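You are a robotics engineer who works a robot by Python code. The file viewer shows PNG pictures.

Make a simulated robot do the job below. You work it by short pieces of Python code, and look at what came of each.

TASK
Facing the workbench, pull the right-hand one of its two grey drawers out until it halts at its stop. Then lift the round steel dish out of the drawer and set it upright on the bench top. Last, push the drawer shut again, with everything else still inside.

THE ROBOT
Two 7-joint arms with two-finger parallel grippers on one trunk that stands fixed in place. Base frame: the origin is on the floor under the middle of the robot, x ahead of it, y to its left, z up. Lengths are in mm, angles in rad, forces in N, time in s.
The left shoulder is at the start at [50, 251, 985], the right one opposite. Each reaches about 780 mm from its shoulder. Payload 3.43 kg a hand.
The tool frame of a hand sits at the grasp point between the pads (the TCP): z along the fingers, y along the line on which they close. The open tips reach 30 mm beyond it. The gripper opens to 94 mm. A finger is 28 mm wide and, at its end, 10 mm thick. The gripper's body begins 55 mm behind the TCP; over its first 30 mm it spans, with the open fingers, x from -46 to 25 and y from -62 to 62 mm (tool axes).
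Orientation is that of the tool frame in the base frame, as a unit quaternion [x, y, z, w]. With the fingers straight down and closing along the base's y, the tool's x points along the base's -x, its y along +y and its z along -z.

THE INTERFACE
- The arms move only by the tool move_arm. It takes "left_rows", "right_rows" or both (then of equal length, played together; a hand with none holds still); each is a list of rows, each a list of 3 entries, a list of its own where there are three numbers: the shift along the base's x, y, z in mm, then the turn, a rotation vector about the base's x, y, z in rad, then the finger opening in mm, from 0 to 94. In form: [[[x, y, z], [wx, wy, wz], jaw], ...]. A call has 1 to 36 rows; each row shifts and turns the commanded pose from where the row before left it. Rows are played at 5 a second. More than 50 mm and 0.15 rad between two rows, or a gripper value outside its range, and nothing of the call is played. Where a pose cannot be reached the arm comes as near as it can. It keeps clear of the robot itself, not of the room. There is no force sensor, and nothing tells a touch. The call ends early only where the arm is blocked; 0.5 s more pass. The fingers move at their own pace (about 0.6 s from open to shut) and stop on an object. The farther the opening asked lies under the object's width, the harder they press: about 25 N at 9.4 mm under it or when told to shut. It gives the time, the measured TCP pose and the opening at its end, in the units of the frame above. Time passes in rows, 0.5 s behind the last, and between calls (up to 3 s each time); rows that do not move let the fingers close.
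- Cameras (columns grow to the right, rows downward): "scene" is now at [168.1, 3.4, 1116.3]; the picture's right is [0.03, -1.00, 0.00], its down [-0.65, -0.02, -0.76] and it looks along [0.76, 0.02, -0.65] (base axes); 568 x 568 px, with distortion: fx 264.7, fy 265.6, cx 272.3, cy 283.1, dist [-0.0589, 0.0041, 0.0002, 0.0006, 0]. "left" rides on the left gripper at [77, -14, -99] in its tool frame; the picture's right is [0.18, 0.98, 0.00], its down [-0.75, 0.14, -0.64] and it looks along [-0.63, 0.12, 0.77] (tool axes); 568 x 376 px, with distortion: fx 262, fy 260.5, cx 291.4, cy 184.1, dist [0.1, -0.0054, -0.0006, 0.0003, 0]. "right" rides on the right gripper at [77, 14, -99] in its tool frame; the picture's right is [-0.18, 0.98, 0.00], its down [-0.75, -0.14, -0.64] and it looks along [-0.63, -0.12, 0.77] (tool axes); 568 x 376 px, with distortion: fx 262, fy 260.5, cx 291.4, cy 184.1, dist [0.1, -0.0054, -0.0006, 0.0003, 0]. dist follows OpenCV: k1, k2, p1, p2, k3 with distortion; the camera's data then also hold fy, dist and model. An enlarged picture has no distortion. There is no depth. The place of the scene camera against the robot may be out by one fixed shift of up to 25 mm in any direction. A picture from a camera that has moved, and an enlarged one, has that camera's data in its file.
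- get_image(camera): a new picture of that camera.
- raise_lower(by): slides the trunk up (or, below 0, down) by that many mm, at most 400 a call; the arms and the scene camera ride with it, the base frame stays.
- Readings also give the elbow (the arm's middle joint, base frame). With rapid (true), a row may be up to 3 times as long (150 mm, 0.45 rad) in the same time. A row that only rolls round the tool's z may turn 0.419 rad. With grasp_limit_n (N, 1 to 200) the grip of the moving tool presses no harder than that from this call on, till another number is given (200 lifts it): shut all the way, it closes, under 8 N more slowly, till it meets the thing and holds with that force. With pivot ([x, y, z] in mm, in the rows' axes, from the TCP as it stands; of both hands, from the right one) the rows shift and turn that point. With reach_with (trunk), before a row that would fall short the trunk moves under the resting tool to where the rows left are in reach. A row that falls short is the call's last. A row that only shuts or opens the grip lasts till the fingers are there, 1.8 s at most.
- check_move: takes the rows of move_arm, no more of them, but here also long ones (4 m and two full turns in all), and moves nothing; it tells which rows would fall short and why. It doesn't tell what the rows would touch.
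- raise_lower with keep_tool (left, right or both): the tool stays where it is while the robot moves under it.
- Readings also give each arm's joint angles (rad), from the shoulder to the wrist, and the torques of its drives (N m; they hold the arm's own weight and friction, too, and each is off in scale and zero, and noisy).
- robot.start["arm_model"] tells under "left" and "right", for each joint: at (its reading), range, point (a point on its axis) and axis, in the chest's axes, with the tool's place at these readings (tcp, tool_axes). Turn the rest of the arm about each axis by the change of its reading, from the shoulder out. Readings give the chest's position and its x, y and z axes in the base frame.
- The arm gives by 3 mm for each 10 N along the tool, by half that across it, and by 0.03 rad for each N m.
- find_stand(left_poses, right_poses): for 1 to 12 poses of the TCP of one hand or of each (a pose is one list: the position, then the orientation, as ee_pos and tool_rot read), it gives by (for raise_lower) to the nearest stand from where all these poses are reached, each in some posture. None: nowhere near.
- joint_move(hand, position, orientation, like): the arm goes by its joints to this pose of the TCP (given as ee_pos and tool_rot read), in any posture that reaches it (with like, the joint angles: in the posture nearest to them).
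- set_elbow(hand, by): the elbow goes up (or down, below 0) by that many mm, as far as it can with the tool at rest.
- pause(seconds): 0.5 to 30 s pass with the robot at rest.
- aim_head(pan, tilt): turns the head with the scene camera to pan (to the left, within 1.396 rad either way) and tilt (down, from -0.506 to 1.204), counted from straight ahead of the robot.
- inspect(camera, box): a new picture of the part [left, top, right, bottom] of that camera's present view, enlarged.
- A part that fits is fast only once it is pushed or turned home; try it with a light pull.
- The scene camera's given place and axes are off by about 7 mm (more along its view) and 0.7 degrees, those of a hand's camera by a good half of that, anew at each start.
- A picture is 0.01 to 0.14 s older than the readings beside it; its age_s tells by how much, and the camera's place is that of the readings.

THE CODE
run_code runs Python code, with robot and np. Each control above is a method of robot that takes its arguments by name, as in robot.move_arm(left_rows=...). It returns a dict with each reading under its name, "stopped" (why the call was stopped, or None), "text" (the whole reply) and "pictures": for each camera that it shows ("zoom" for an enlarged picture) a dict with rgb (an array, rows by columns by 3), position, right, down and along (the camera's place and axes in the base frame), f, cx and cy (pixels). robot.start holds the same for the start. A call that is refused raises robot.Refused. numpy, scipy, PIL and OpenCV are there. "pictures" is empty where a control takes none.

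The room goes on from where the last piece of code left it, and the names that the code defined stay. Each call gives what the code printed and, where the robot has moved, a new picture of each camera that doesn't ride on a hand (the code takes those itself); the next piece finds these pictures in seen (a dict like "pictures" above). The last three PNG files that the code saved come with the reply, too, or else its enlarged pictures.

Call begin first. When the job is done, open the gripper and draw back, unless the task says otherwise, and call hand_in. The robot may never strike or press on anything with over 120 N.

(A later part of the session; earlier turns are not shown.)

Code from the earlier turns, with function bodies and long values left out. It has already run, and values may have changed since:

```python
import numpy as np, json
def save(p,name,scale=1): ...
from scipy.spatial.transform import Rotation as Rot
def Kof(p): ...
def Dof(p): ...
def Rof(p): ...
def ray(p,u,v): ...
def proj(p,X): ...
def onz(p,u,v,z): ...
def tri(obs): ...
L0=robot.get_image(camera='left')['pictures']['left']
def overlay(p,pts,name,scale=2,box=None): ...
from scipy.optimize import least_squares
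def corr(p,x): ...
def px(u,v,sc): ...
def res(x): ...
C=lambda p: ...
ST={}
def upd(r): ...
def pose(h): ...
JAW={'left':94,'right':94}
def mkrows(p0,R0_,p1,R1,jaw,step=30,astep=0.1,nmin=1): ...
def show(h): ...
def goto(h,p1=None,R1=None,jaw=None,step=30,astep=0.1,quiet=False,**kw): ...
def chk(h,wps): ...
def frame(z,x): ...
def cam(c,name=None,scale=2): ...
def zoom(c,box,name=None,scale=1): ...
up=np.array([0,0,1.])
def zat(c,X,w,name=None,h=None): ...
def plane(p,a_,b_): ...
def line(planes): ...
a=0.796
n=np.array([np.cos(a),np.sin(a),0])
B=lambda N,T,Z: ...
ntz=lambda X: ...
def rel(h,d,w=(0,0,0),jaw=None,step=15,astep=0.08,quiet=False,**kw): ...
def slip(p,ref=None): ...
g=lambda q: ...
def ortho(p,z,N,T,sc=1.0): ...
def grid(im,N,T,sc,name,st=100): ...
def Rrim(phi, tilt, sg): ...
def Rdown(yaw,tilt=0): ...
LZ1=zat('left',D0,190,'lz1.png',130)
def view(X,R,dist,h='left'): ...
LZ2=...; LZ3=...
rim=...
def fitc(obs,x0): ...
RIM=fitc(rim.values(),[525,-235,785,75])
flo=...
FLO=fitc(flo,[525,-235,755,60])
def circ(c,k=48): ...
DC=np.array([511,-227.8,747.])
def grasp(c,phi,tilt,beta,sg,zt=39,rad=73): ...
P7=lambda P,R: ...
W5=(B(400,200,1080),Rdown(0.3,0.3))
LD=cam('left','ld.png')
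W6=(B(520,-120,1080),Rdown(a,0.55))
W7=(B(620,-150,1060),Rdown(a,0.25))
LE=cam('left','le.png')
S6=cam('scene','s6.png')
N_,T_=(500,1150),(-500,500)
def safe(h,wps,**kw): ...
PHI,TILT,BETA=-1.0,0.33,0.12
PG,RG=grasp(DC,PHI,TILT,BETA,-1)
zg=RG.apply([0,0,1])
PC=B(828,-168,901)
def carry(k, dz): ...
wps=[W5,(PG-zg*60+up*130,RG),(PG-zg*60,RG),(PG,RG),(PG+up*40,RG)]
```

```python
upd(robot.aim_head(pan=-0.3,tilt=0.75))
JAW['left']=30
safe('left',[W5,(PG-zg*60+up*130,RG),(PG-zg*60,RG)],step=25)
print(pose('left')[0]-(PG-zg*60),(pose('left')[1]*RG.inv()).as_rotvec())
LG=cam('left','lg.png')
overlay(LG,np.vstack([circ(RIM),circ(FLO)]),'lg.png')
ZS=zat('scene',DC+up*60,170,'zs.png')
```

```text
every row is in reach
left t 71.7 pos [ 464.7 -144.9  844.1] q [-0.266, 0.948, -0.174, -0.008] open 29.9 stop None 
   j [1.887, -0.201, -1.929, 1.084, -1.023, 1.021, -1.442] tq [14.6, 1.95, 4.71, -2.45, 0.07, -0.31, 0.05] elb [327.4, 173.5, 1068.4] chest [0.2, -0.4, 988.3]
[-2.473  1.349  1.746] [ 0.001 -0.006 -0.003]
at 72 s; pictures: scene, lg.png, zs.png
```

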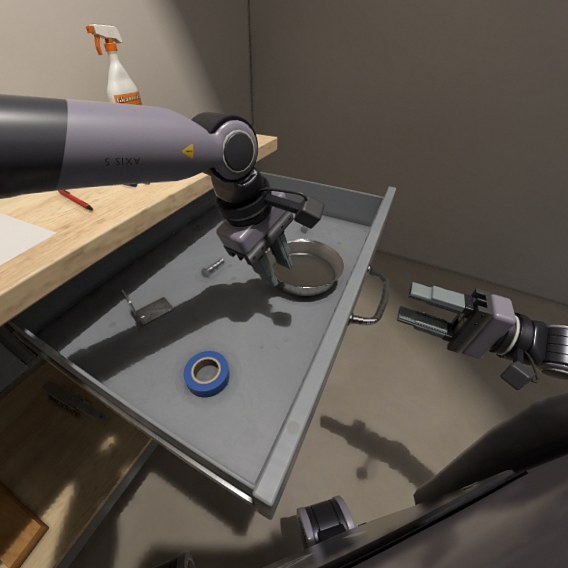

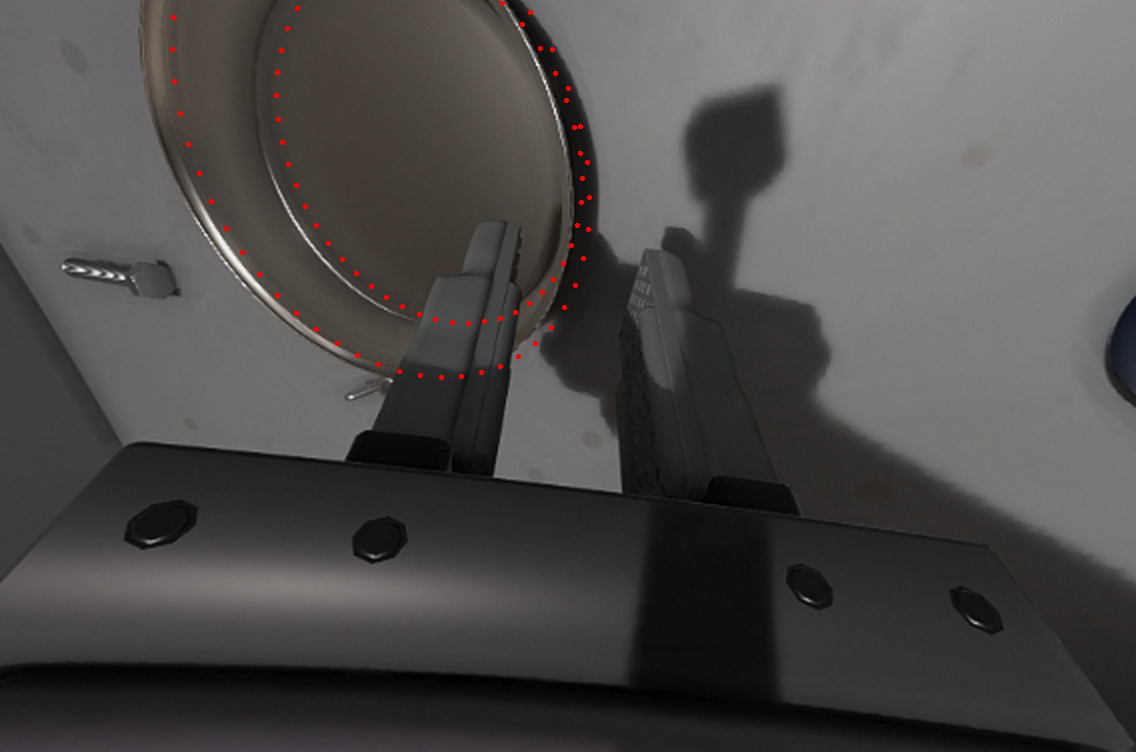

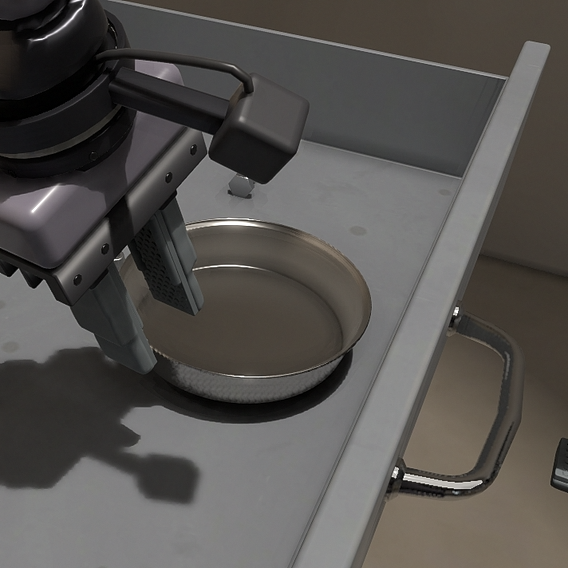

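```python
LG=cam('left');save(LG,'lg.png',2)
rimG=(LG,[px(u,v,2) for u,v in[(138,40),(152,115),(190,205),(245,287),(310,345),(360,370),(530,338),(561,280),(574,200),(562,110),(530,35)]])
floG=(LG,[px(u,v,2) for u,v in[(257,80),(268,165),(305,238),(360,295),(410,318)]])
# nominal left camera in the tool frame
Ptool,Rtool=pose('left')
TC=dict(LG);TC['position']=Rtool.inv().apply(LG['position']-Ptool)
for k in('right','down','along'):TC[k]=Rtool.inv().apply(LG[k])
def corrh(p,x):
    q=dict(p);R=Rof(p);q['position']=np.array(p['position'])+R@x[:3];R=R@Rot.from_rotvec(x[3:6]).as_matrix();q['right'],q['down'],q['along']=R.T;return q
print(proj(TC,[[14,-47,30],[-14,-47,30],[14,47,30],[-14,47,30],[14,-15,30],[14,15,30]])*2+.5)
feat=[[(LZ1,225,321),(LZ2,196,268),(LZ3,147,257),(LG,*px(72,56,2))],
      [(LE,*px(535,237,2)),(LD,*px(1012,345,2)),(L0,*px(1069,265,2))],[(LE,*px(99,193,2)),(LD,*px(612,396,2)),(L0,*px(676,438,2))],[(LD,*px(513,232,2)),(L0,*px(529,284,2))]]
def res(x):
    r=[]
    for obs,z,rad in((list(rim.values())+[rimG],x[8],x[9]),(flo+[floG],x[10],x[11])):
        for p,uv in obs:
            q=corrh(p,x); r+=[(np.linalg.norm(onz(q,u,v,z)[:2]-x[6:8])-rad)/1.5 for u,v in uv]
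    for f in feat:
        ob=[(corrh(p,x),u,v) for p,u,v in f];X,_=tri(ob)
        for q,u,v in ob:
            o,d=ray(q,u,v);r+=list(((X-o)-d*((X-o)@d))/1.5)
    q=corrh(TC,x);w,zt=x[12],x[13]
    for X,uv in(([w,-47,zt],(383,197)),([-w,-47,zt],(389,300)),([w,47,zt],(765,270)),([-w,47,zt],(727,348)),([w,-15,zt],(521,225)),([w,15,zt],(644,249))):
        r+=list((proj(q,X)[0]-px(*uv,2))/1.5)
    r+=list(x[:3]/2.5)+list(x[3:6]/0.005)+[(w-14)/2,(zt-30)/1]
    return np.array(r)
o=least_squares(res,[0,0,0,0,0,0,511,-228,788,75.5,757,64,14,30],x_scale=[1,1,1,.005,.005,.005]+[1]*8)
print(o.x,np.sqrt(np.mean(o.fun**2)));print(o.fun[-20:])
LCAL=o.x[:6];CL=lambda p:corrh(p,LCAL)
RIM2=np.array([o.x[6],o.x[7],o.x[8],o.x[9]]);FLO2=np.array([o.x[6],o.x[7],o.x[10],o.x[11]])
for f in feat: X,e=tri([(CL(p),u,v) for p,u,v in f]);print(ntz(X),e)
overlay(CL(LG),np.vstack([circ(RIM2),circ(FLO2)]),'lg.png')
```

```text
[[413.993 215.088]
 [416.709 306.289]
 [762.151 275.286]
 [725.209 353.347]
 [539.412 238.027]
 [649.302 256.969]]
[   2.867    0.898   10.264    0.001    0.002   -0.004  516.501 -225.894
  787.356   74.853  757.566   63.793   13.758   29.314] 0.6638117901889177
[ 0.869  0.888  0.931 -0.465 -0.339 -0.63  -0.84   1.033  0.728  0.374
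 -0.549 -0.466  1.147  0.359  4.106  0.187  0.422 -0.763 -0.121 -0.686]
[164.714 683.518 744.398] [0.1, 0.2, 0.6, 0.6]
[709.914 -16.108 897.389] [0.5, 1.0, 1.0]
[722.786 283.035 895.517] [1.1, 1.3, 1.9]
[508.313 288.92  901.323] [0.8, 0.8]
at 72 s; pictures: lg.png
```

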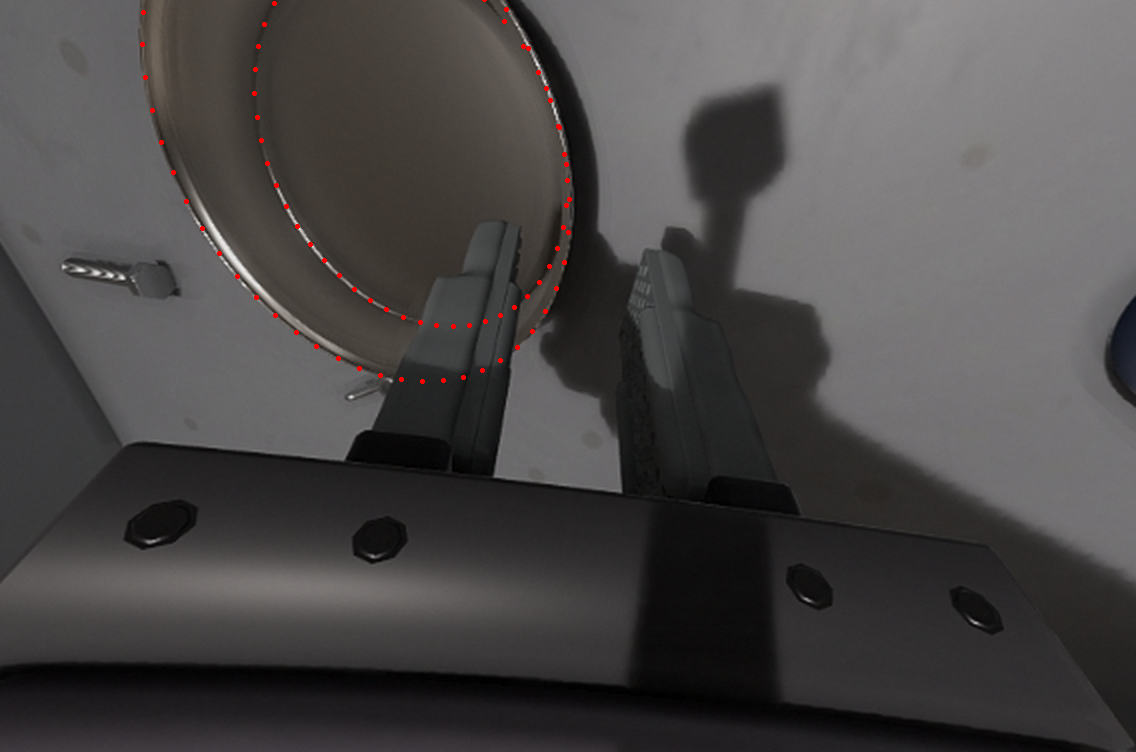

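```python
DC=np.array([516.5,-225.9,746.])
ZT,RAD=42,73.5
PG,RG=grasp(DC,PHI,TILT,BETA,-1,ZT,RAD);zg=RG.apply([0,0,1])
JAW['left']=22
chk('left',[(PG-zg*40,RG),(PG,RG),(PG+up*40,RG)])
safe('left',[(PG-zg*38,RG)],step=8)
print(pose('left')[0]-(PG-zg*38))
LH=cam('left');overlay(CL(LH),np.vstack([circ(RIM2),circ(FLO2)]),'lg.png')
ZS=zat('scene',DC+up*50,130,'zs.png')
```

```text
every row is in reach
every row is in reach
left t 72.8 pos [ 476.9 -150.6  822.8] q [-0.271, 0.946, -0.178, -0.011] open 22.1 stop None 
   j [1.827, -0.232, -1.943, 1.007, -1.035, 1.009, -1.475] tq [14.73, 2.02, 4.56, -2.75, 0.01, -0.37, 0.04] elb [322.4, 166.3, 1053.5] chest [0.2, -0.4, 988.3]
[ 2.89   0.707 -0.891]
at 73 s; pictures: scene, lg.png, zs.png
```

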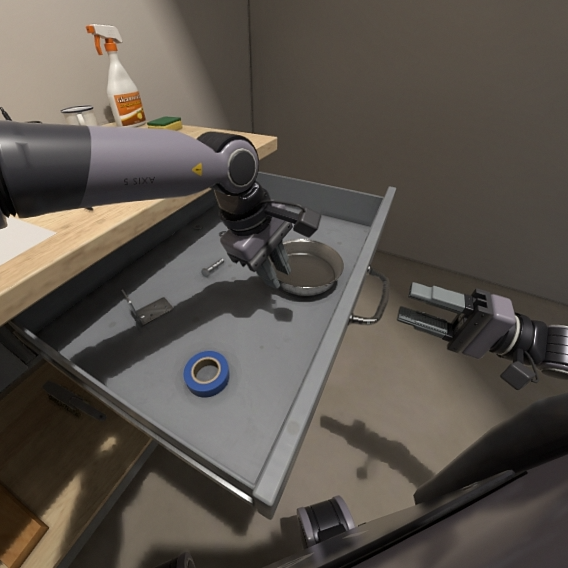

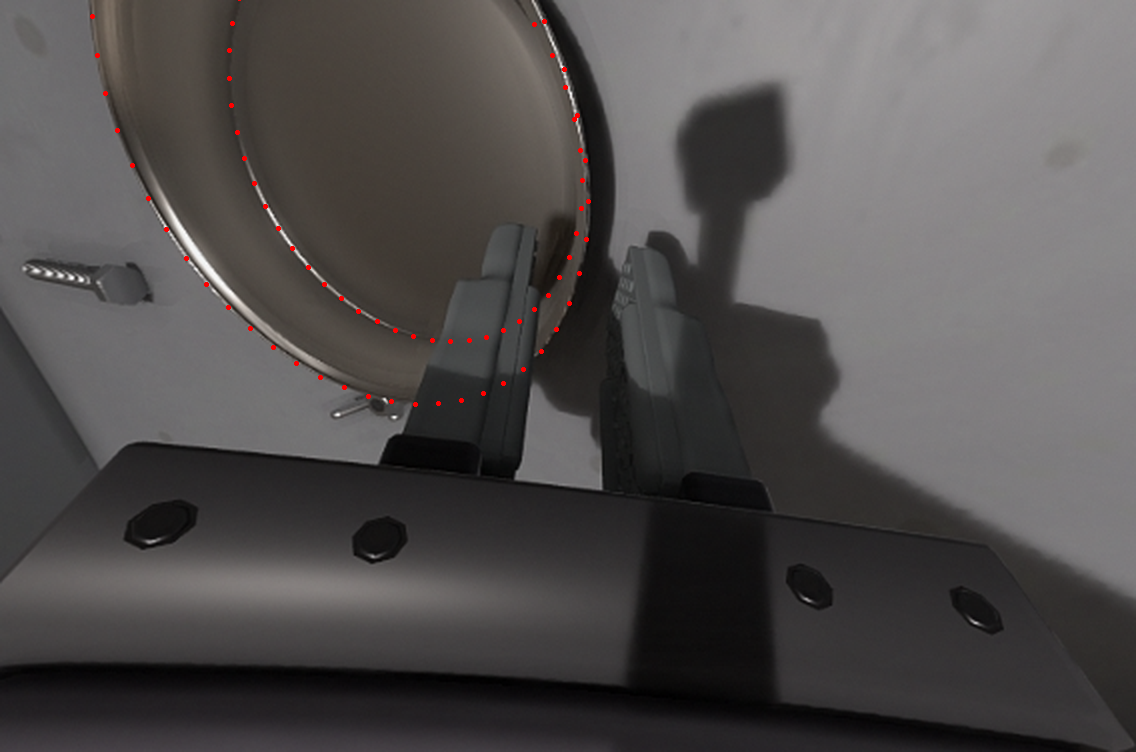

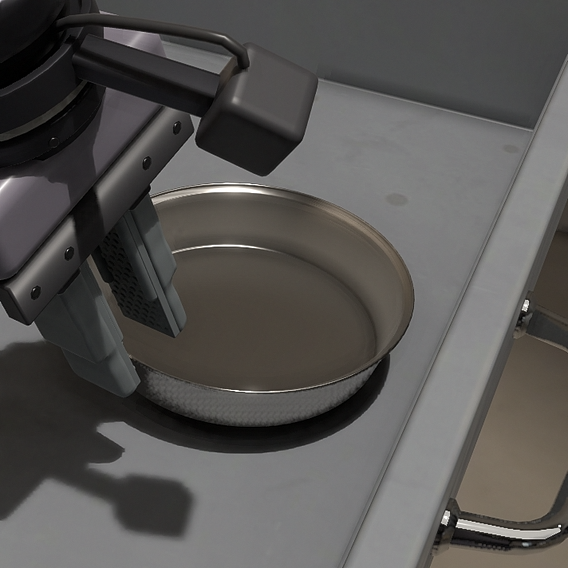

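```python
rel('left',zg*38+np.array([-1.0,0,0]),step=7)
print(pose('left')[0]-PG,(pose('left')[1]*RG.inv()).as_rotvec())
LH=cam('left');overlay(CL(LH),np.vstack([circ(RIM2),circ(FLO2)]),'lg.png')
ZS=zat('scene',DC+up*50,130,'zs.png')
```

```text
left t 74.3 pos [ 478.6 -162.8  787.4] q [-0.271, 0.946, -0.178, -0.011] open 22.1 stop None 
   j [1.742, -0.29, -1.974, 0.929, -1.065, 0.974, -1.494] tq [15.09, 1.09, 4.24, -2.47, 0.02, -0.37, 0.01] elb [326.7, 149.3, 1027.0] chest [0.3, -0.5, 988.3]
   ntz [218.484 455.88  787.4  ]
[ 1.812  1.252 -0.6  ] [-0.008 -0.     0.007]
at 74 s; pictures: scene, lg.png, zs.png
```

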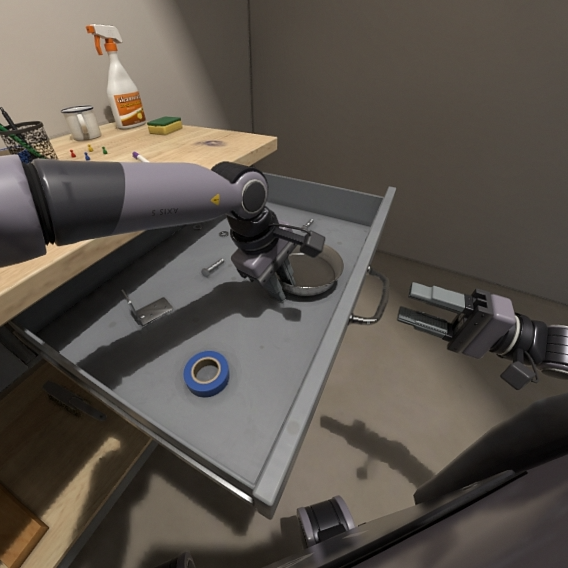

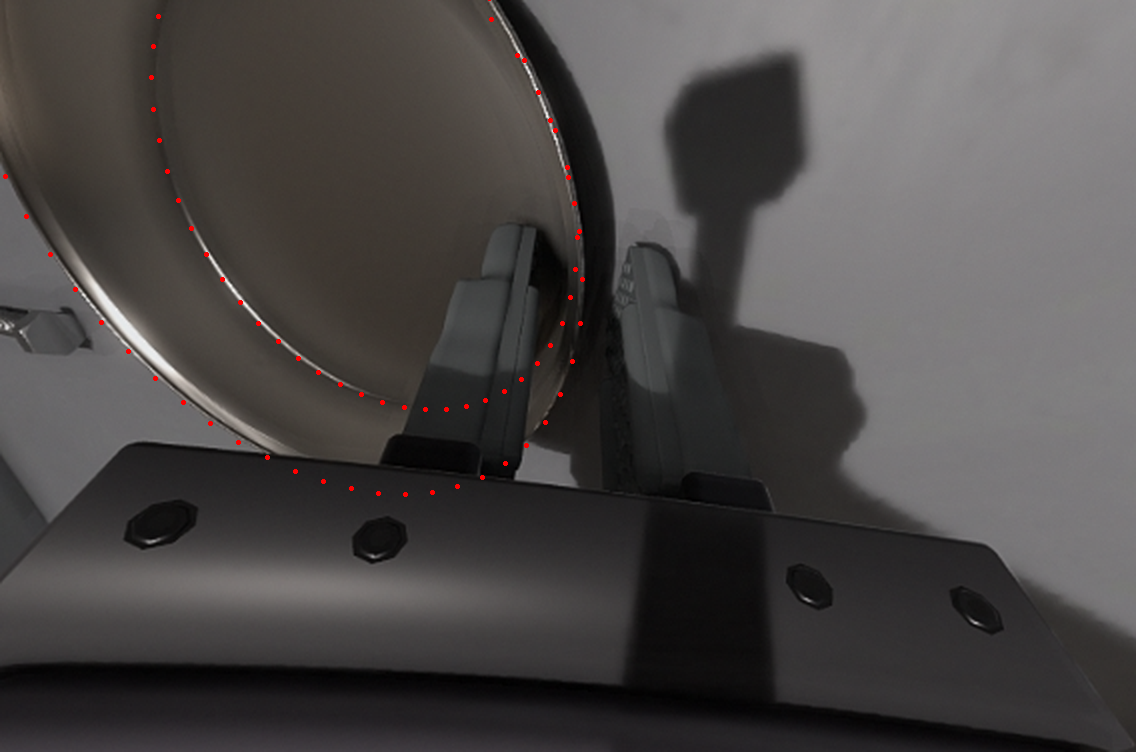

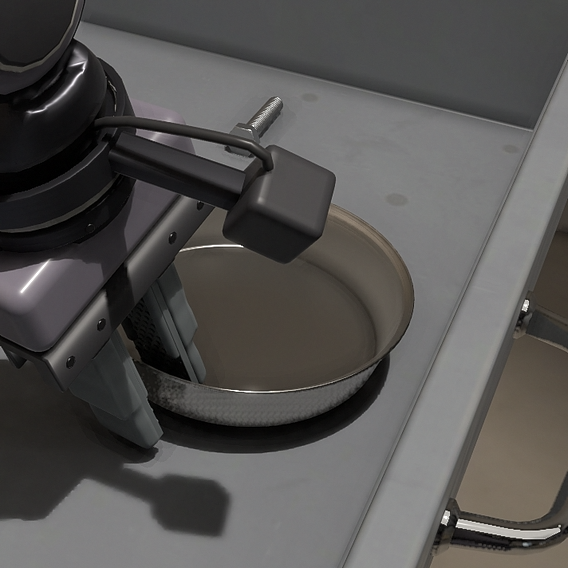

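```python
for j in(14,8,0): rel('left',[0,0,0],jaw=j,quiet=True);print(ST['left_opening'])
upd(robot.pause(seconds=0.5));show('left')
PGR=pose('left')
LI=cam('left');overlay(CL(LI),np.vstack([circ(RIM2),circ(FLO2)]),'li.png')
rel('left',up*25,step=5)
LJ=cam('left','lj.png')
ZS=zat('scene',DC+up*50,130,'zs.png')
```

```text
14.3
8.9
7.4
left t 77.0 pos [ 478.9 -163.3  789.2] q [-0.266, 0.947, -0.181, -0.009] open 7.4 stop None 
   j [1.744, -0.286, -1.97, 0.93, -1.066, 0.969, -1.501] tq [12.16, 2.42, 2.57, -1.43, 0.15, 0.82, 0.23] elb [328.3, 148.8, 1030.3] chest [0.1, -0.5, 988.3]
left t 78.4 pos [ 478.1 -162.   812.6] q [-0.272, 0.946, -0.174, -0.013] open 6.8 stop None 
   j [1.784, -0.284, -1.939, 0.922, -1.044, 1.03, -1.496] tq [16.23, 1.52, 5.42, -3.06, 0.08, -0.65, -0.02] elb [326.2, 149.7, 1041.8] chest [0.5, -0.5, 988.3]
   ntz [218.705 454.963 812.6  ]
at 78 s; pictures: scene, li.png, lj.png, zs.png
```

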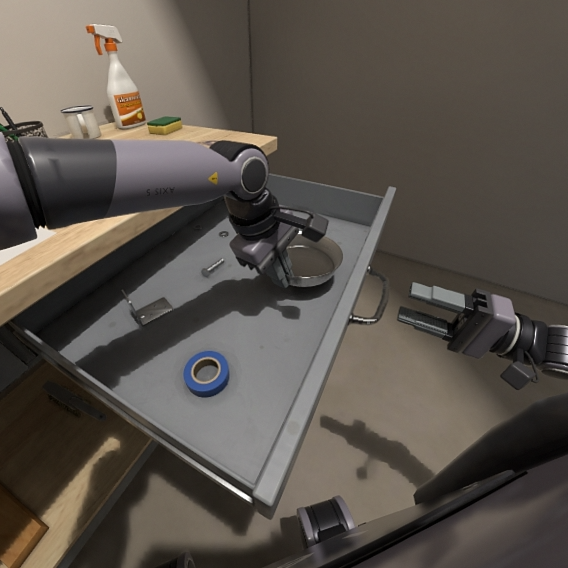

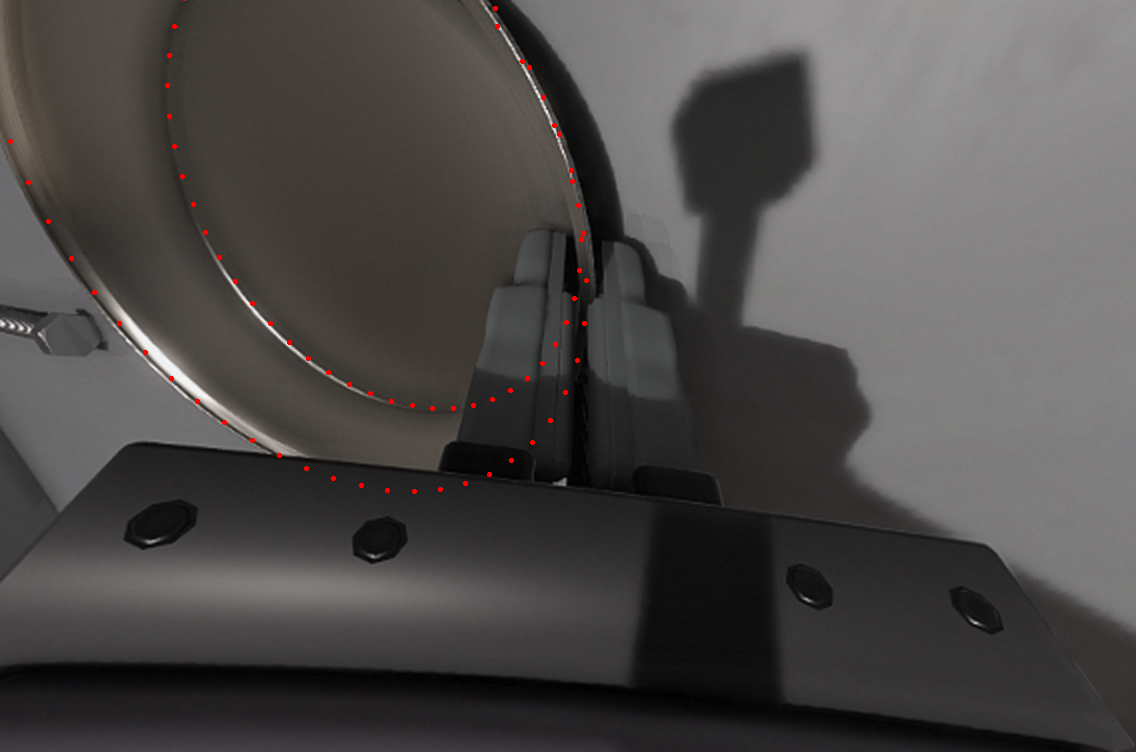

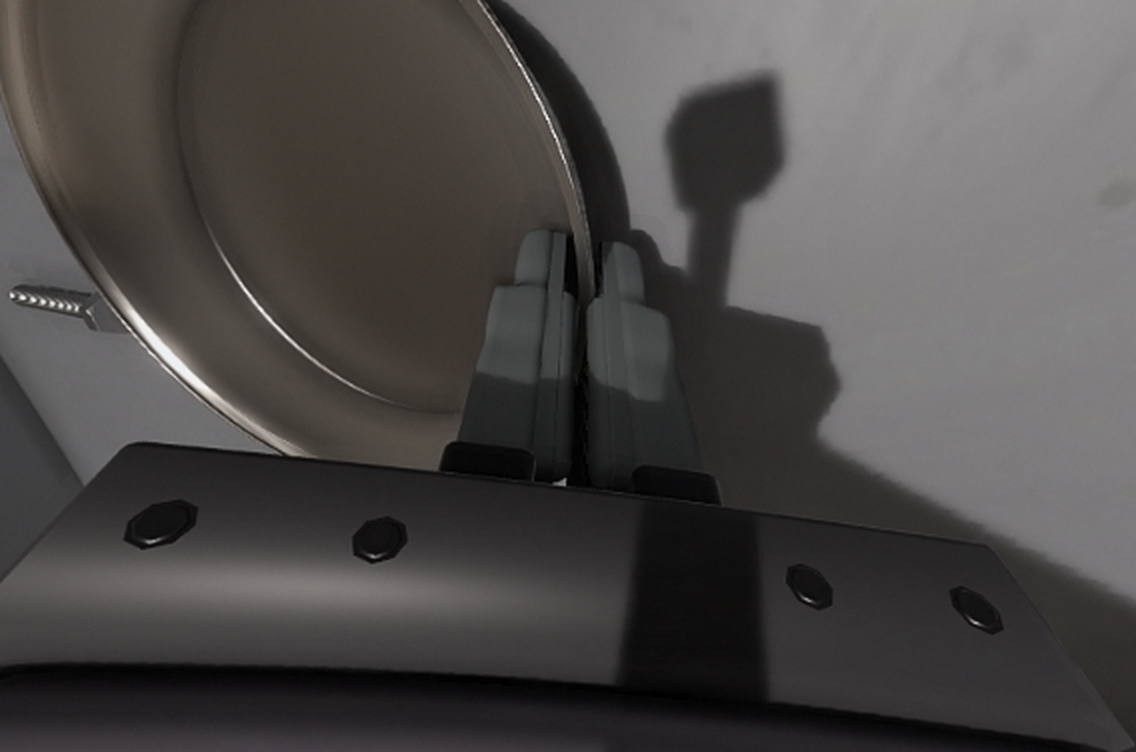

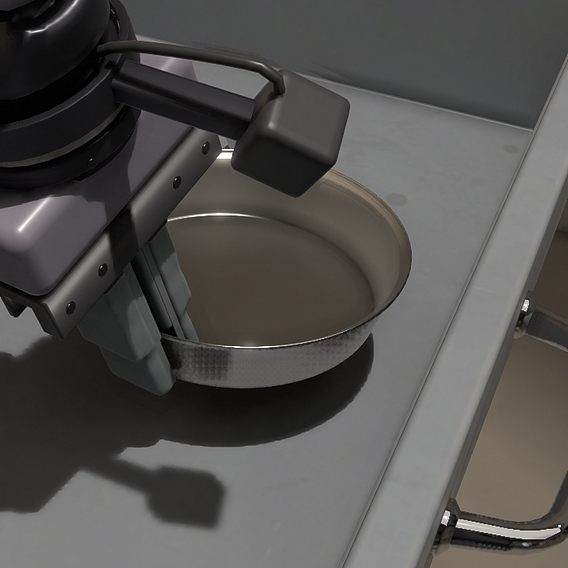

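```python
rel('left',up*25,step=6)
print(ntz(pose('right')[0]))
if 'every row' in chk('right',[(pose('right')[0]-n*20,pose('right')[1])])['text']: rel('right',-n*20,step=10)
r=upd(robot.raise_lower(by=60));show('left');print(ntz(pose('right')[0]))
LK=cam('left','lk.png')
```

```text
left t 79.7 pos [ 477.8 -163.9  837.8] q [-0.272, 0.946, -0.174, -0.013] open 6.8 stop None 
   j [1.847, -0.283, -1.934, 0.92, -0.988, 1.063, -1.506] tq [16.11, 2.76, 5.4, -3.17, 0.11, -0.61, 0.01] elb [321.5, 151.7, 1053.2] chest [0.3, -0.2, 987.4]
   ntz [217.138 456.078 837.8  ]
[-15.593 490.241 797.5  ]
every row is in reach
right t 80.6 pos [ 324.4 -368.9  796.8] q [0.267, 0.654, 0.656, 0.266] open 44.3 stop None 
   j [1.297, 1.843, -2.107, 2.005, -2.604, -0.883, -1.073] tq [1.78, 1.74, 4.81, 2.0, 0.55, -0.74, 0.18] elb [-13.5, -541.6, 998.4] chest [0.0, -0.6, 990.4]
   ntz [-36.662 489.876 796.8  ]
left t 81.9 pos [ 477.1 -162.7  897.2] q [-0.271, 0.947, -0.175, -0.012] open 6.8 stop None 
   j [1.85, -0.283, -1.941, 0.925, -0.981, 1.052, -1.508] tq [16.55, 2.15, 5.4, -3.85, 0.17, -0.6, -0.03] elb [322.6, 149.2, 1119.0] chest [-0.8, -0.4, 1046.8]
[-36.951 490.439 855.5  ]
at 82 s; pictures: scene, lk.png
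```

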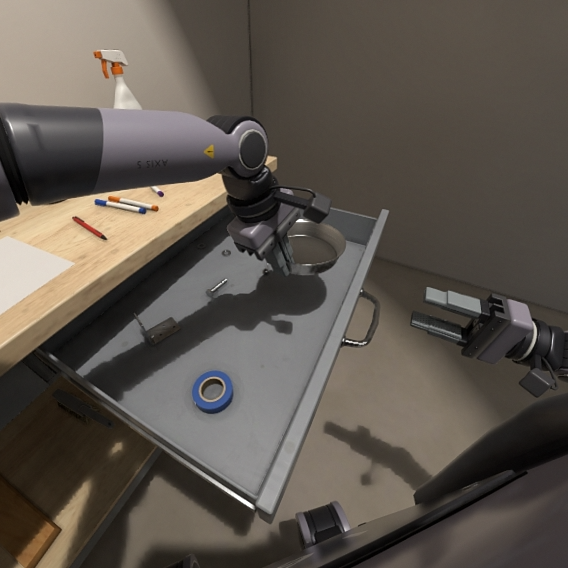

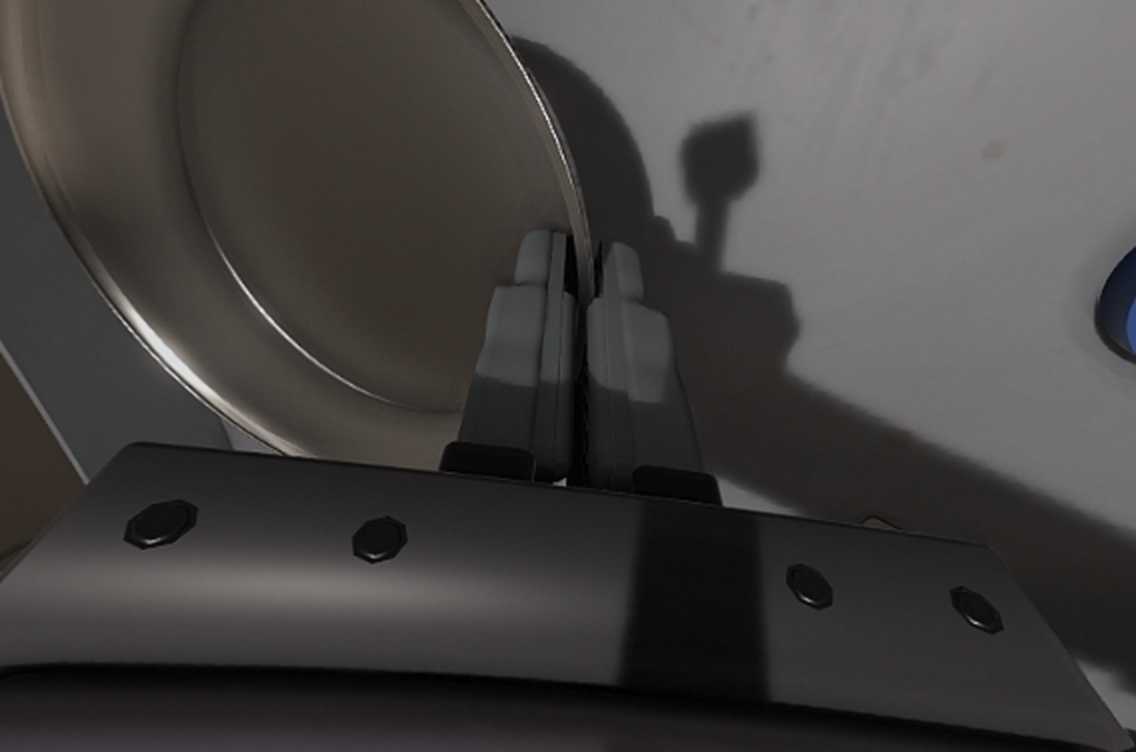

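```python
r=upd(robot.raise_lower(by=130));show('left')
LL=cam('left')
# dish pose from the hand picture: centre (rim plane) and tilt
rimK=[px(u,v,2) for u,v in[(3,108),(30,178),(75,258),(130,332),(195,398),(270,448),(486,4),(530,72),(567,150),(589,230)]]
floK=[px(u,v,2) for u,v in[(178,70),(186,160),(215,242),(270,320),(340,382),(410,409)]]
def fitd(p,rimK,floK,c0):
    q=CL(p)
    def res(x):
        nz=Rot.from_rotvec([x[3],x[4],0]).apply(up);r=[]
        for uv,dz,rad in((rimK,0,RIM2[3]),(floK,FLO2[2]-RIM2[2],FLO2[3])):
            c=x[:3]+nz*dz
            for u,v in uv:
                o,d=ray(q,u,v);X=o+d*((c-o)@nz)/(d@nz);r.append(np.linalg.norm(X-c)-rad)
        return np.array(r)
    o=least_squares(res,list(c0)+[0,0],x_scale=[1,1,1,.01,.01]);return o.x,np.sqrt(np.mean(o.fun**2))
P,R=pose('left');u=np.array([np.cos(PHI),np.sin(PHI),0])
x,e=fitd(LL,rimK,floK,P+u*73);print(x,e,x[:3]-P,'tilt about v',x[3:]@np.cross(up,u)[:2],'about u',x[3:]@u[:2])
rimI=[px(u,v,2) for u,v in[(2,130),(35,202),(80,275),(135,345),(200,405),(270,452),(490,4),(532,72),(568,150),(590,230)]]
floI=[px(u,v,2) for u,v in[(168,70),(178,160),(211,242),(268,320),(340,381),(410,406)]]
xi,e=fitd(LI,rimI,floI,PGR[0]+u*73);print(xi,e,xi[:3]-PGR[0],xi[3:]@np.cross(up,u)[:2],xi[3:]@u[:2])
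save(LL,'ll.png',2)
```

```text
left t 84.2 pos [ 477.5 -162.4 1026.8] q [-0.271, 0.946, -0.176, -0.012] open 6.8 stop None 
   j [1.848, -0.284, -1.943, 0.925, -0.981, 1.051, -1.508] tq [16.35, 2.13, 5.39, -3.61, 0.17, -0.59, -0.01] elb [323.7, 148.1, 1247.6] chest [0.5, -0.5, 1177.9]
[ 517.71  -219.643 1024.155   -0.014    0.027] 0.552123906853278 [ 40.21  -57.243  -2.645] tilt about v 0.0027540060031925637 about u -0.030190871744493274
[ 516.203 -223.266  788.673   -0.018    0.011] 0.35689243165372847 [ 37.303 -59.966  -0.527] -0.009164875535599104 -0.019304240852778536
at 84 s; pictures: scene, ll.png
```

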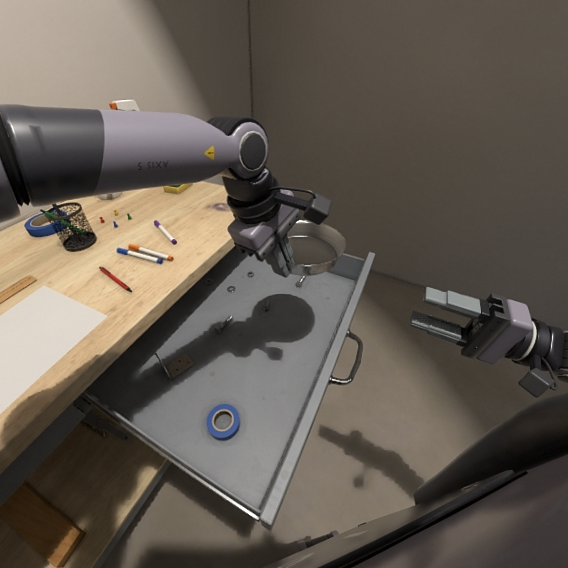

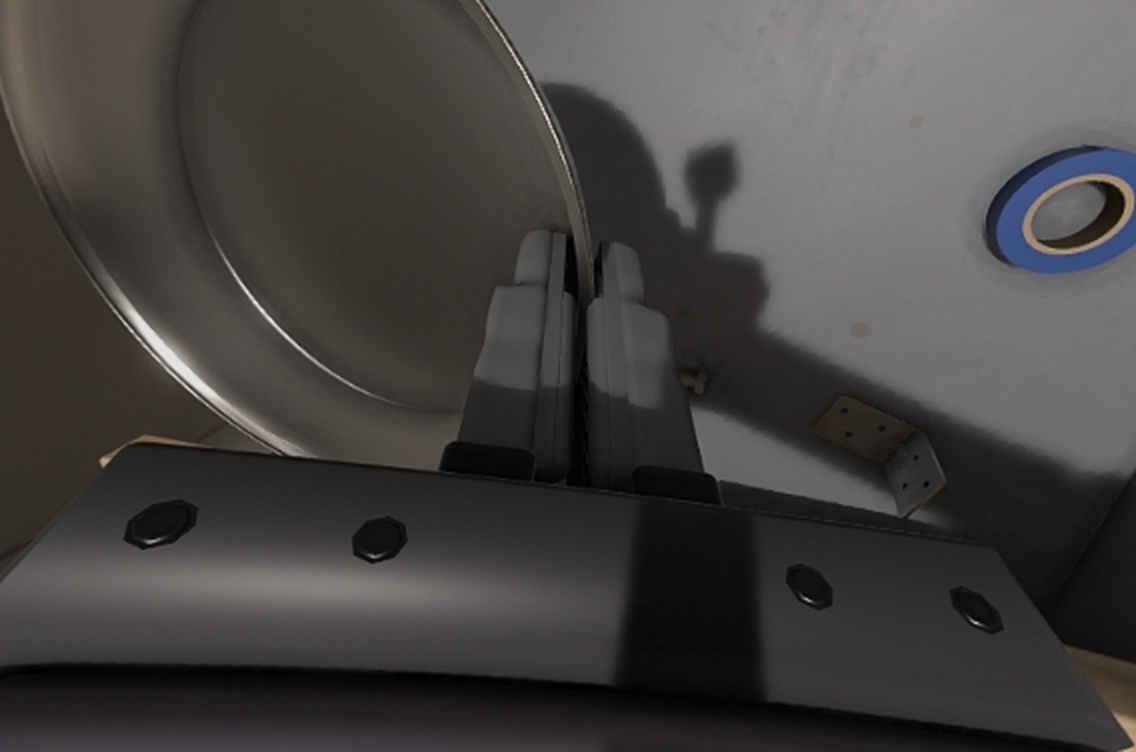

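```python
PC=B(832,-168,900)
def carry(k,dz):
    sh=np.array([50,251,0.])
    a0=np.arctan2(*(DC-sh)[1::-1]);a1=np.arctan2(*(PC-sh)[1::-1])
    r0=np.linalg.norm((DC-sh)[:2]);r1=np.linalg.norm((PC-sh)[:2])
    aa=a0+(a1-a0)*k;rr=r0+(r1-r0)*k-70*np.sin(np.pi*k)
    c=sh+rr*np.array([np.cos(aa),np.sin(aa),0])+up*dz
    return grasp(c,PHI+(a1-PHI)*k,TILT,BETA,-1,ZT,RAD)
wps=[carry(k,985) for k in np.linspace(0,1,13)[1:]]
r=chk('left',wps+[carry(1,895)])
upd(robot.aim_head(pan=0.5,tilt=0.65))
def path(h,wps,step=20,astep=0.05):
    p0,R0_=pose(h);rows=[]
    for p1,R1 in wps:
        rows+=mkrows(p0,R0_,p1,R1,JAW[h],step,astep);p0,R0_=np.array(p1,float),R1
    for i in range(0,len(rows),36):
        r=upd(robot.move_arm(**{h+'_rows':rows[i:i+36]}))
        if r['stopped']:break
    show(h);print('   ntz',ntz(pose(h)[0]),'err',pose(h)[0]-wps[-1][0],(pose(h)[1]*wps[-1][1].inv()).as_rotvec())
if 'every row' in r['text']:
    path('left',wps[:8],step=22,astep=0.055)
    LM=cam('left','lm.png')
```

```text
every row is in reach
left t 92.5 pos [ 527.6  402.4 1025.9] q [0.764, -0.621, 0.147, -0.093] open 6.9 stop None 
   j [2.051, 1.075, -2.147, 1.562, -1.456, 1.096, -0.923] tq [13.51, -4.75, 6.83, -1.34, -0.33, -0.61, 0.01] elb [192.2, 506.1, 1242.0] chest [0.4, -0.6, 1178.5]
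   ntz [ 656.634   95.497 1025.9  ] err [ 0.129  0.822 -1.1  ] [ 0.004  0.    -0.001]
at 93 s; pictures: scene, lm.png
```

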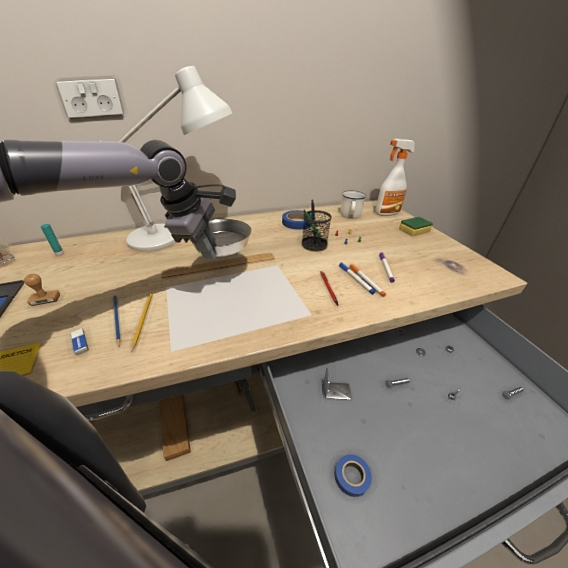

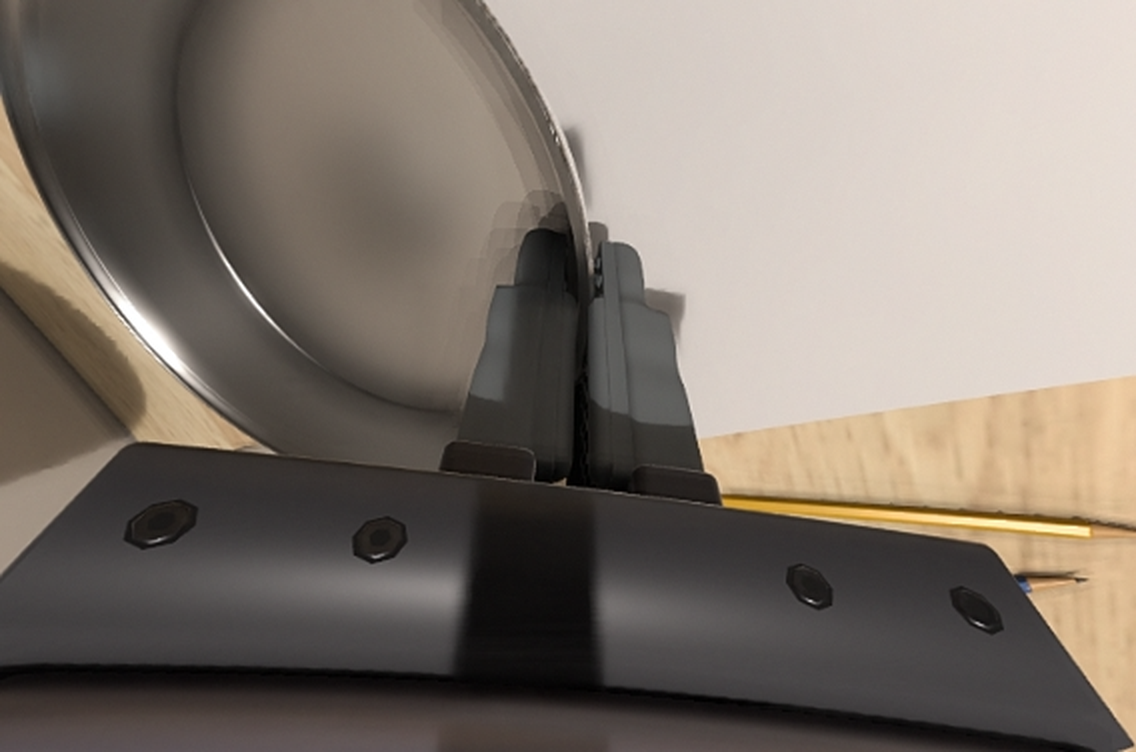

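```python
path('left',wps[8:],step=22,astep=0.055)
upd(robot.aim_head(pan=0.85,tilt=0.5))
PP,RP=carry(1,900)
rel('left',up*-58,step=10)
print(PP,pose('left')[0])
LN=cam('left','ln.png')
ZS=zat('scene',PC+up*30,170,'zs.png')
```

```text
left t 96.4 pos [ 411.5  656.6 1027.2] q [0.916, -0.362, 0.114, -0.132] open 6.9 stop None 
   j [2.121, 1.541, -2.044, 1.337, -1.67, 1.312, -0.951] tq [7.87, -7.51, 7.24, 0.26, -0.34, -0.72, 0.04] elb [77.4, 545.7, 1184.6] chest [0.3, -0.5, 1178.5]
   ntz [ 757.056 -165.295 1027.2  ] err [-1.521 -0.639  0.2  ] [ 0.    -0.    -0.003]
left t 99.1 pos [414.  658.3 970. ] q [0.916, -0.362, 0.114, -0.132] open 6.8 stop None 
   j [1.991, 1.538, -2.107, 1.333, -1.634, 1.124, -0.934] tq [8.28, -5.66, 7.02, -0.17, -0.25, -0.6, 0.04] elb [80.4, 548.4, 1180.2] chest [0.4, -0.4, 1178.5]
   ntz [ 760.019 -164.698  970.   ]
[413.021 657.239 942.   ] [414.  658.3 970. ]
at 99 s; pictures: scene, ln.png, zs.png
```

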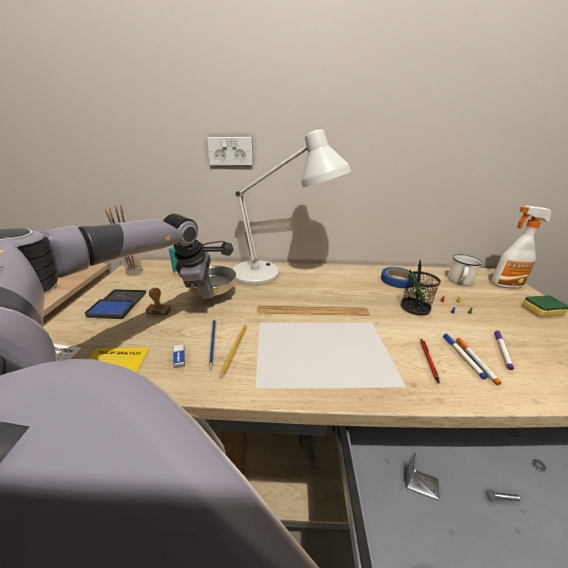

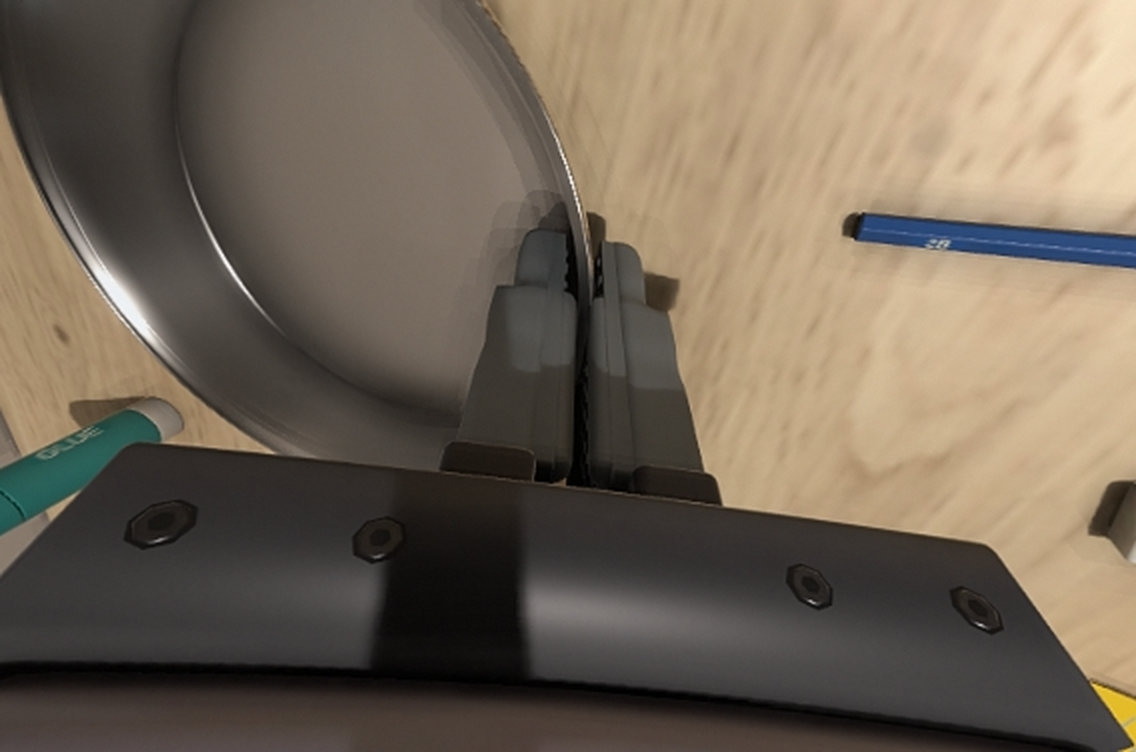

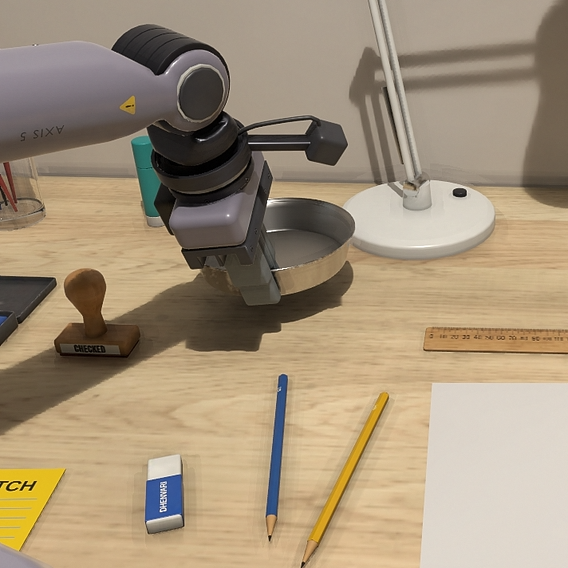

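```python
rel('left',up*-17,step=5)
zc=ST['left_ee_pos'][2]
for i in range(7):
    rel('left',up*-2.5,quiet=True);zc-=2.5
    tq=ST['left_joint torques'];print(zc,ST['left_ee_pos'],ST['left_opening'],tq)
    if tq[5]>-0.25 or ST['left_ee_pos'][2]-zc>3: break
LO=cam('left','lo.png')
ZS=zat('scene',PC+up*30,100,'zs.png')
```

```text
left t 100.2 pos [412.8 656.8 955. ] q [0.916, -0.362, 0.114, -0.132] open 6.8 stop None 
   j [1.951, 1.531, -2.126, 1.326, -1.618, 1.066, -0.93] tq [8.2, -5.58, 6.73, -0.43, -0.27, -0.65, 0.04] elb [81.9, 548.5, 1179.1] chest [0.4, -0.4, 1178.5]
   ntz [ 758.108 -164.506  955.   ]
952.5 [411.4, 658.1, 950.3] 6.9 [8.13, -5.65, 6.76, -0.43, -0.25, -0.68, 0.03]
950.0 [412.4, 656.6, 947.7] 6.9 [8.27, -5.5, 6.91, -0.64, -0.22, -0.69, -0.03]
947.5 [413.6, 656.4, 945.2] 6.9 [7.85, -5.56, 6.63, -0.79, -0.19, -0.72, 0.01]
945.0 [413.4, 658.2, 944.6] 6.8 [7.43, -4.41, 6.4, -0.26, -0.2, -0.64, 0.01]
942.5 [413.4, 656.5, 944.1] 6.8 [6.39, -4.61, 5.29, -0.48, -0.15, -0.49, 0.07]
940.0 [414.2, 655.7, 941.9] 6.9 [5.13, -4.11, 4.39, -1.24, -0.08, -0.4, 0.02]
937.5 [414.3, 655.7, 941.8] 6.9 [3.34, -3.07, 3.43, -0.84, -0.09, -0.43, -0.02]
at 103 s; pictures: scene, lo.png, zs.png
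```

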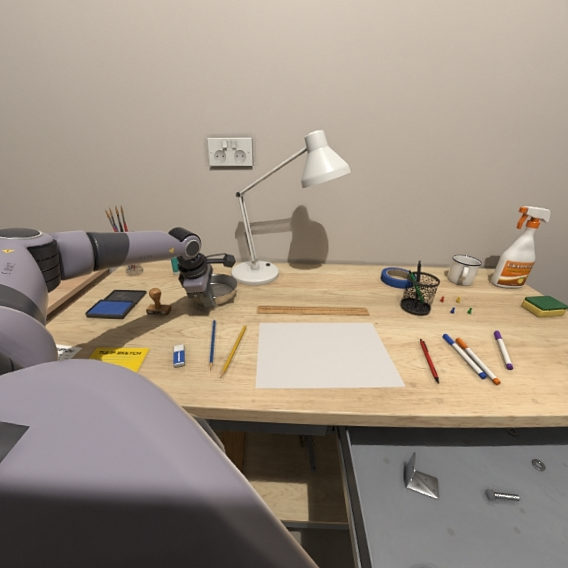

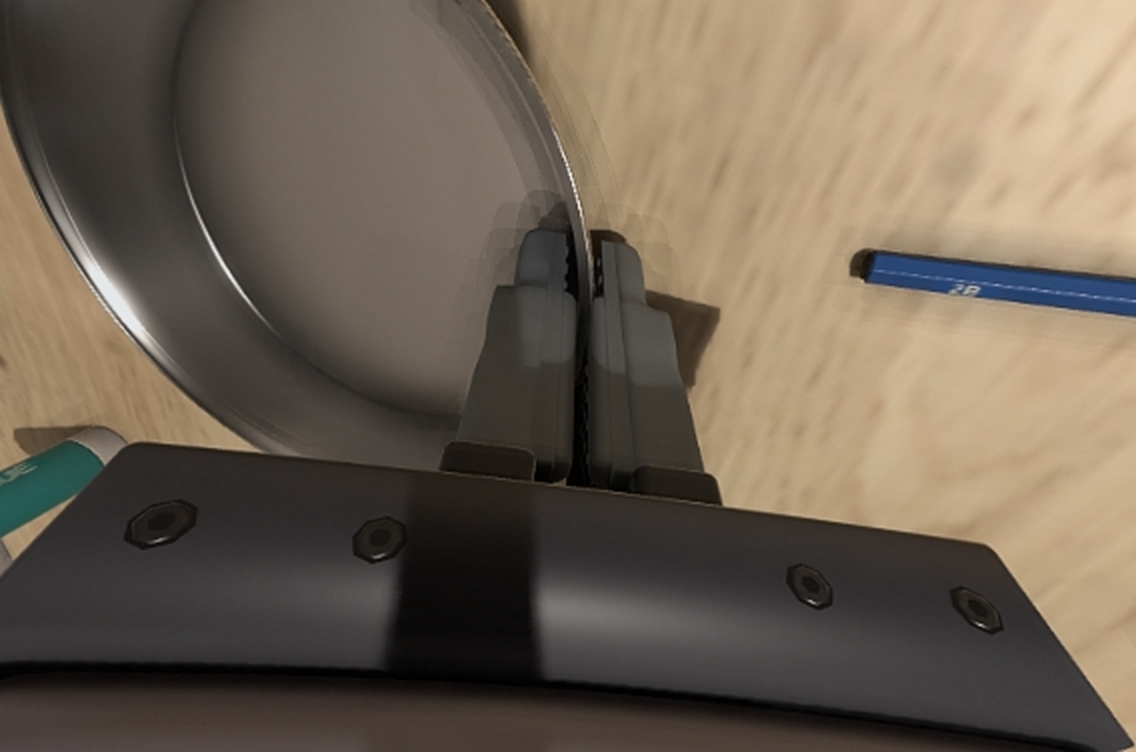

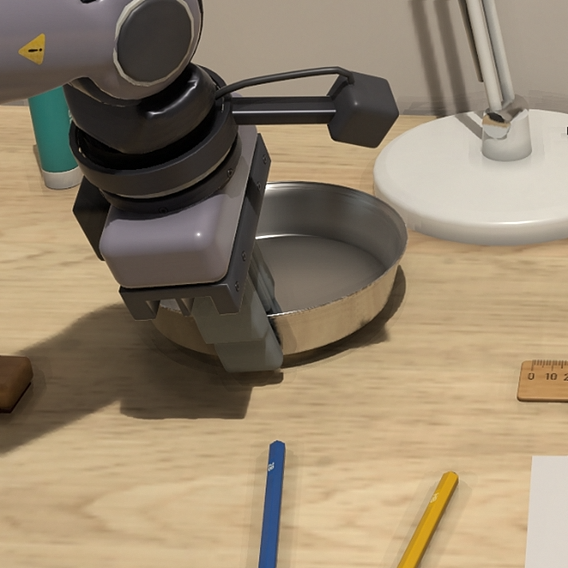

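```python
rel('left',up*4,quiet=True)
for j in(11,16,22): rel('left',[0,0,0],jaw=j,quiet=True);print(ST['left_opening'],ST['left_ee_pos'])
zl=pose('left')[1].apply([0,0,1])
rel('left',-zl*50,step=8)
LP=cam('left','lp.png')
rel('left',-n*50+up*70,step=20)
ZS=zat('scene',PC+up*30,130,'zs.png')
```

```text
11.6 [413.4, 656.1, 941.9]
15.9 [414.1, 657.2, 941.9]
21.9 [413.0, 658.9, 939.9]
left t 107.5 pos [397.2 649.  987.5] q [0.916, -0.362, 0.114, -0.132] open 21.9 stop None 
   j [1.991, 1.607, -2.016, 1.424, -1.691, 1.211, -0.909] tq [6.26, -5.61, 5.85, 0.15, -0.08, -0.29, 0.03] elb [60.1, 547.9, 1174.4] chest [-0.9, -1.2, 1179.0]
   ntz [ 741.621 -170.197  987.5  ]
left t 109.0 pos [ 362.2  614.4 1056.2] q [0.916, -0.362, 0.114, -0.132] open 21.9 stop None 
   j [2.066, 1.728, -1.805, 1.669, -1.765, 1.513, -0.824] tq [5.03, -6.41, 6.09, 0.47, -0.05, -0.23, -0.02] elb [27.8, 553.3, 1162.3] chest [-0.7, -1.1, 1179.0]
   ntz [ 692.412 -171.001 1056.2  ]
at 109 s; pictures: scene, lp.png, zs.png
```

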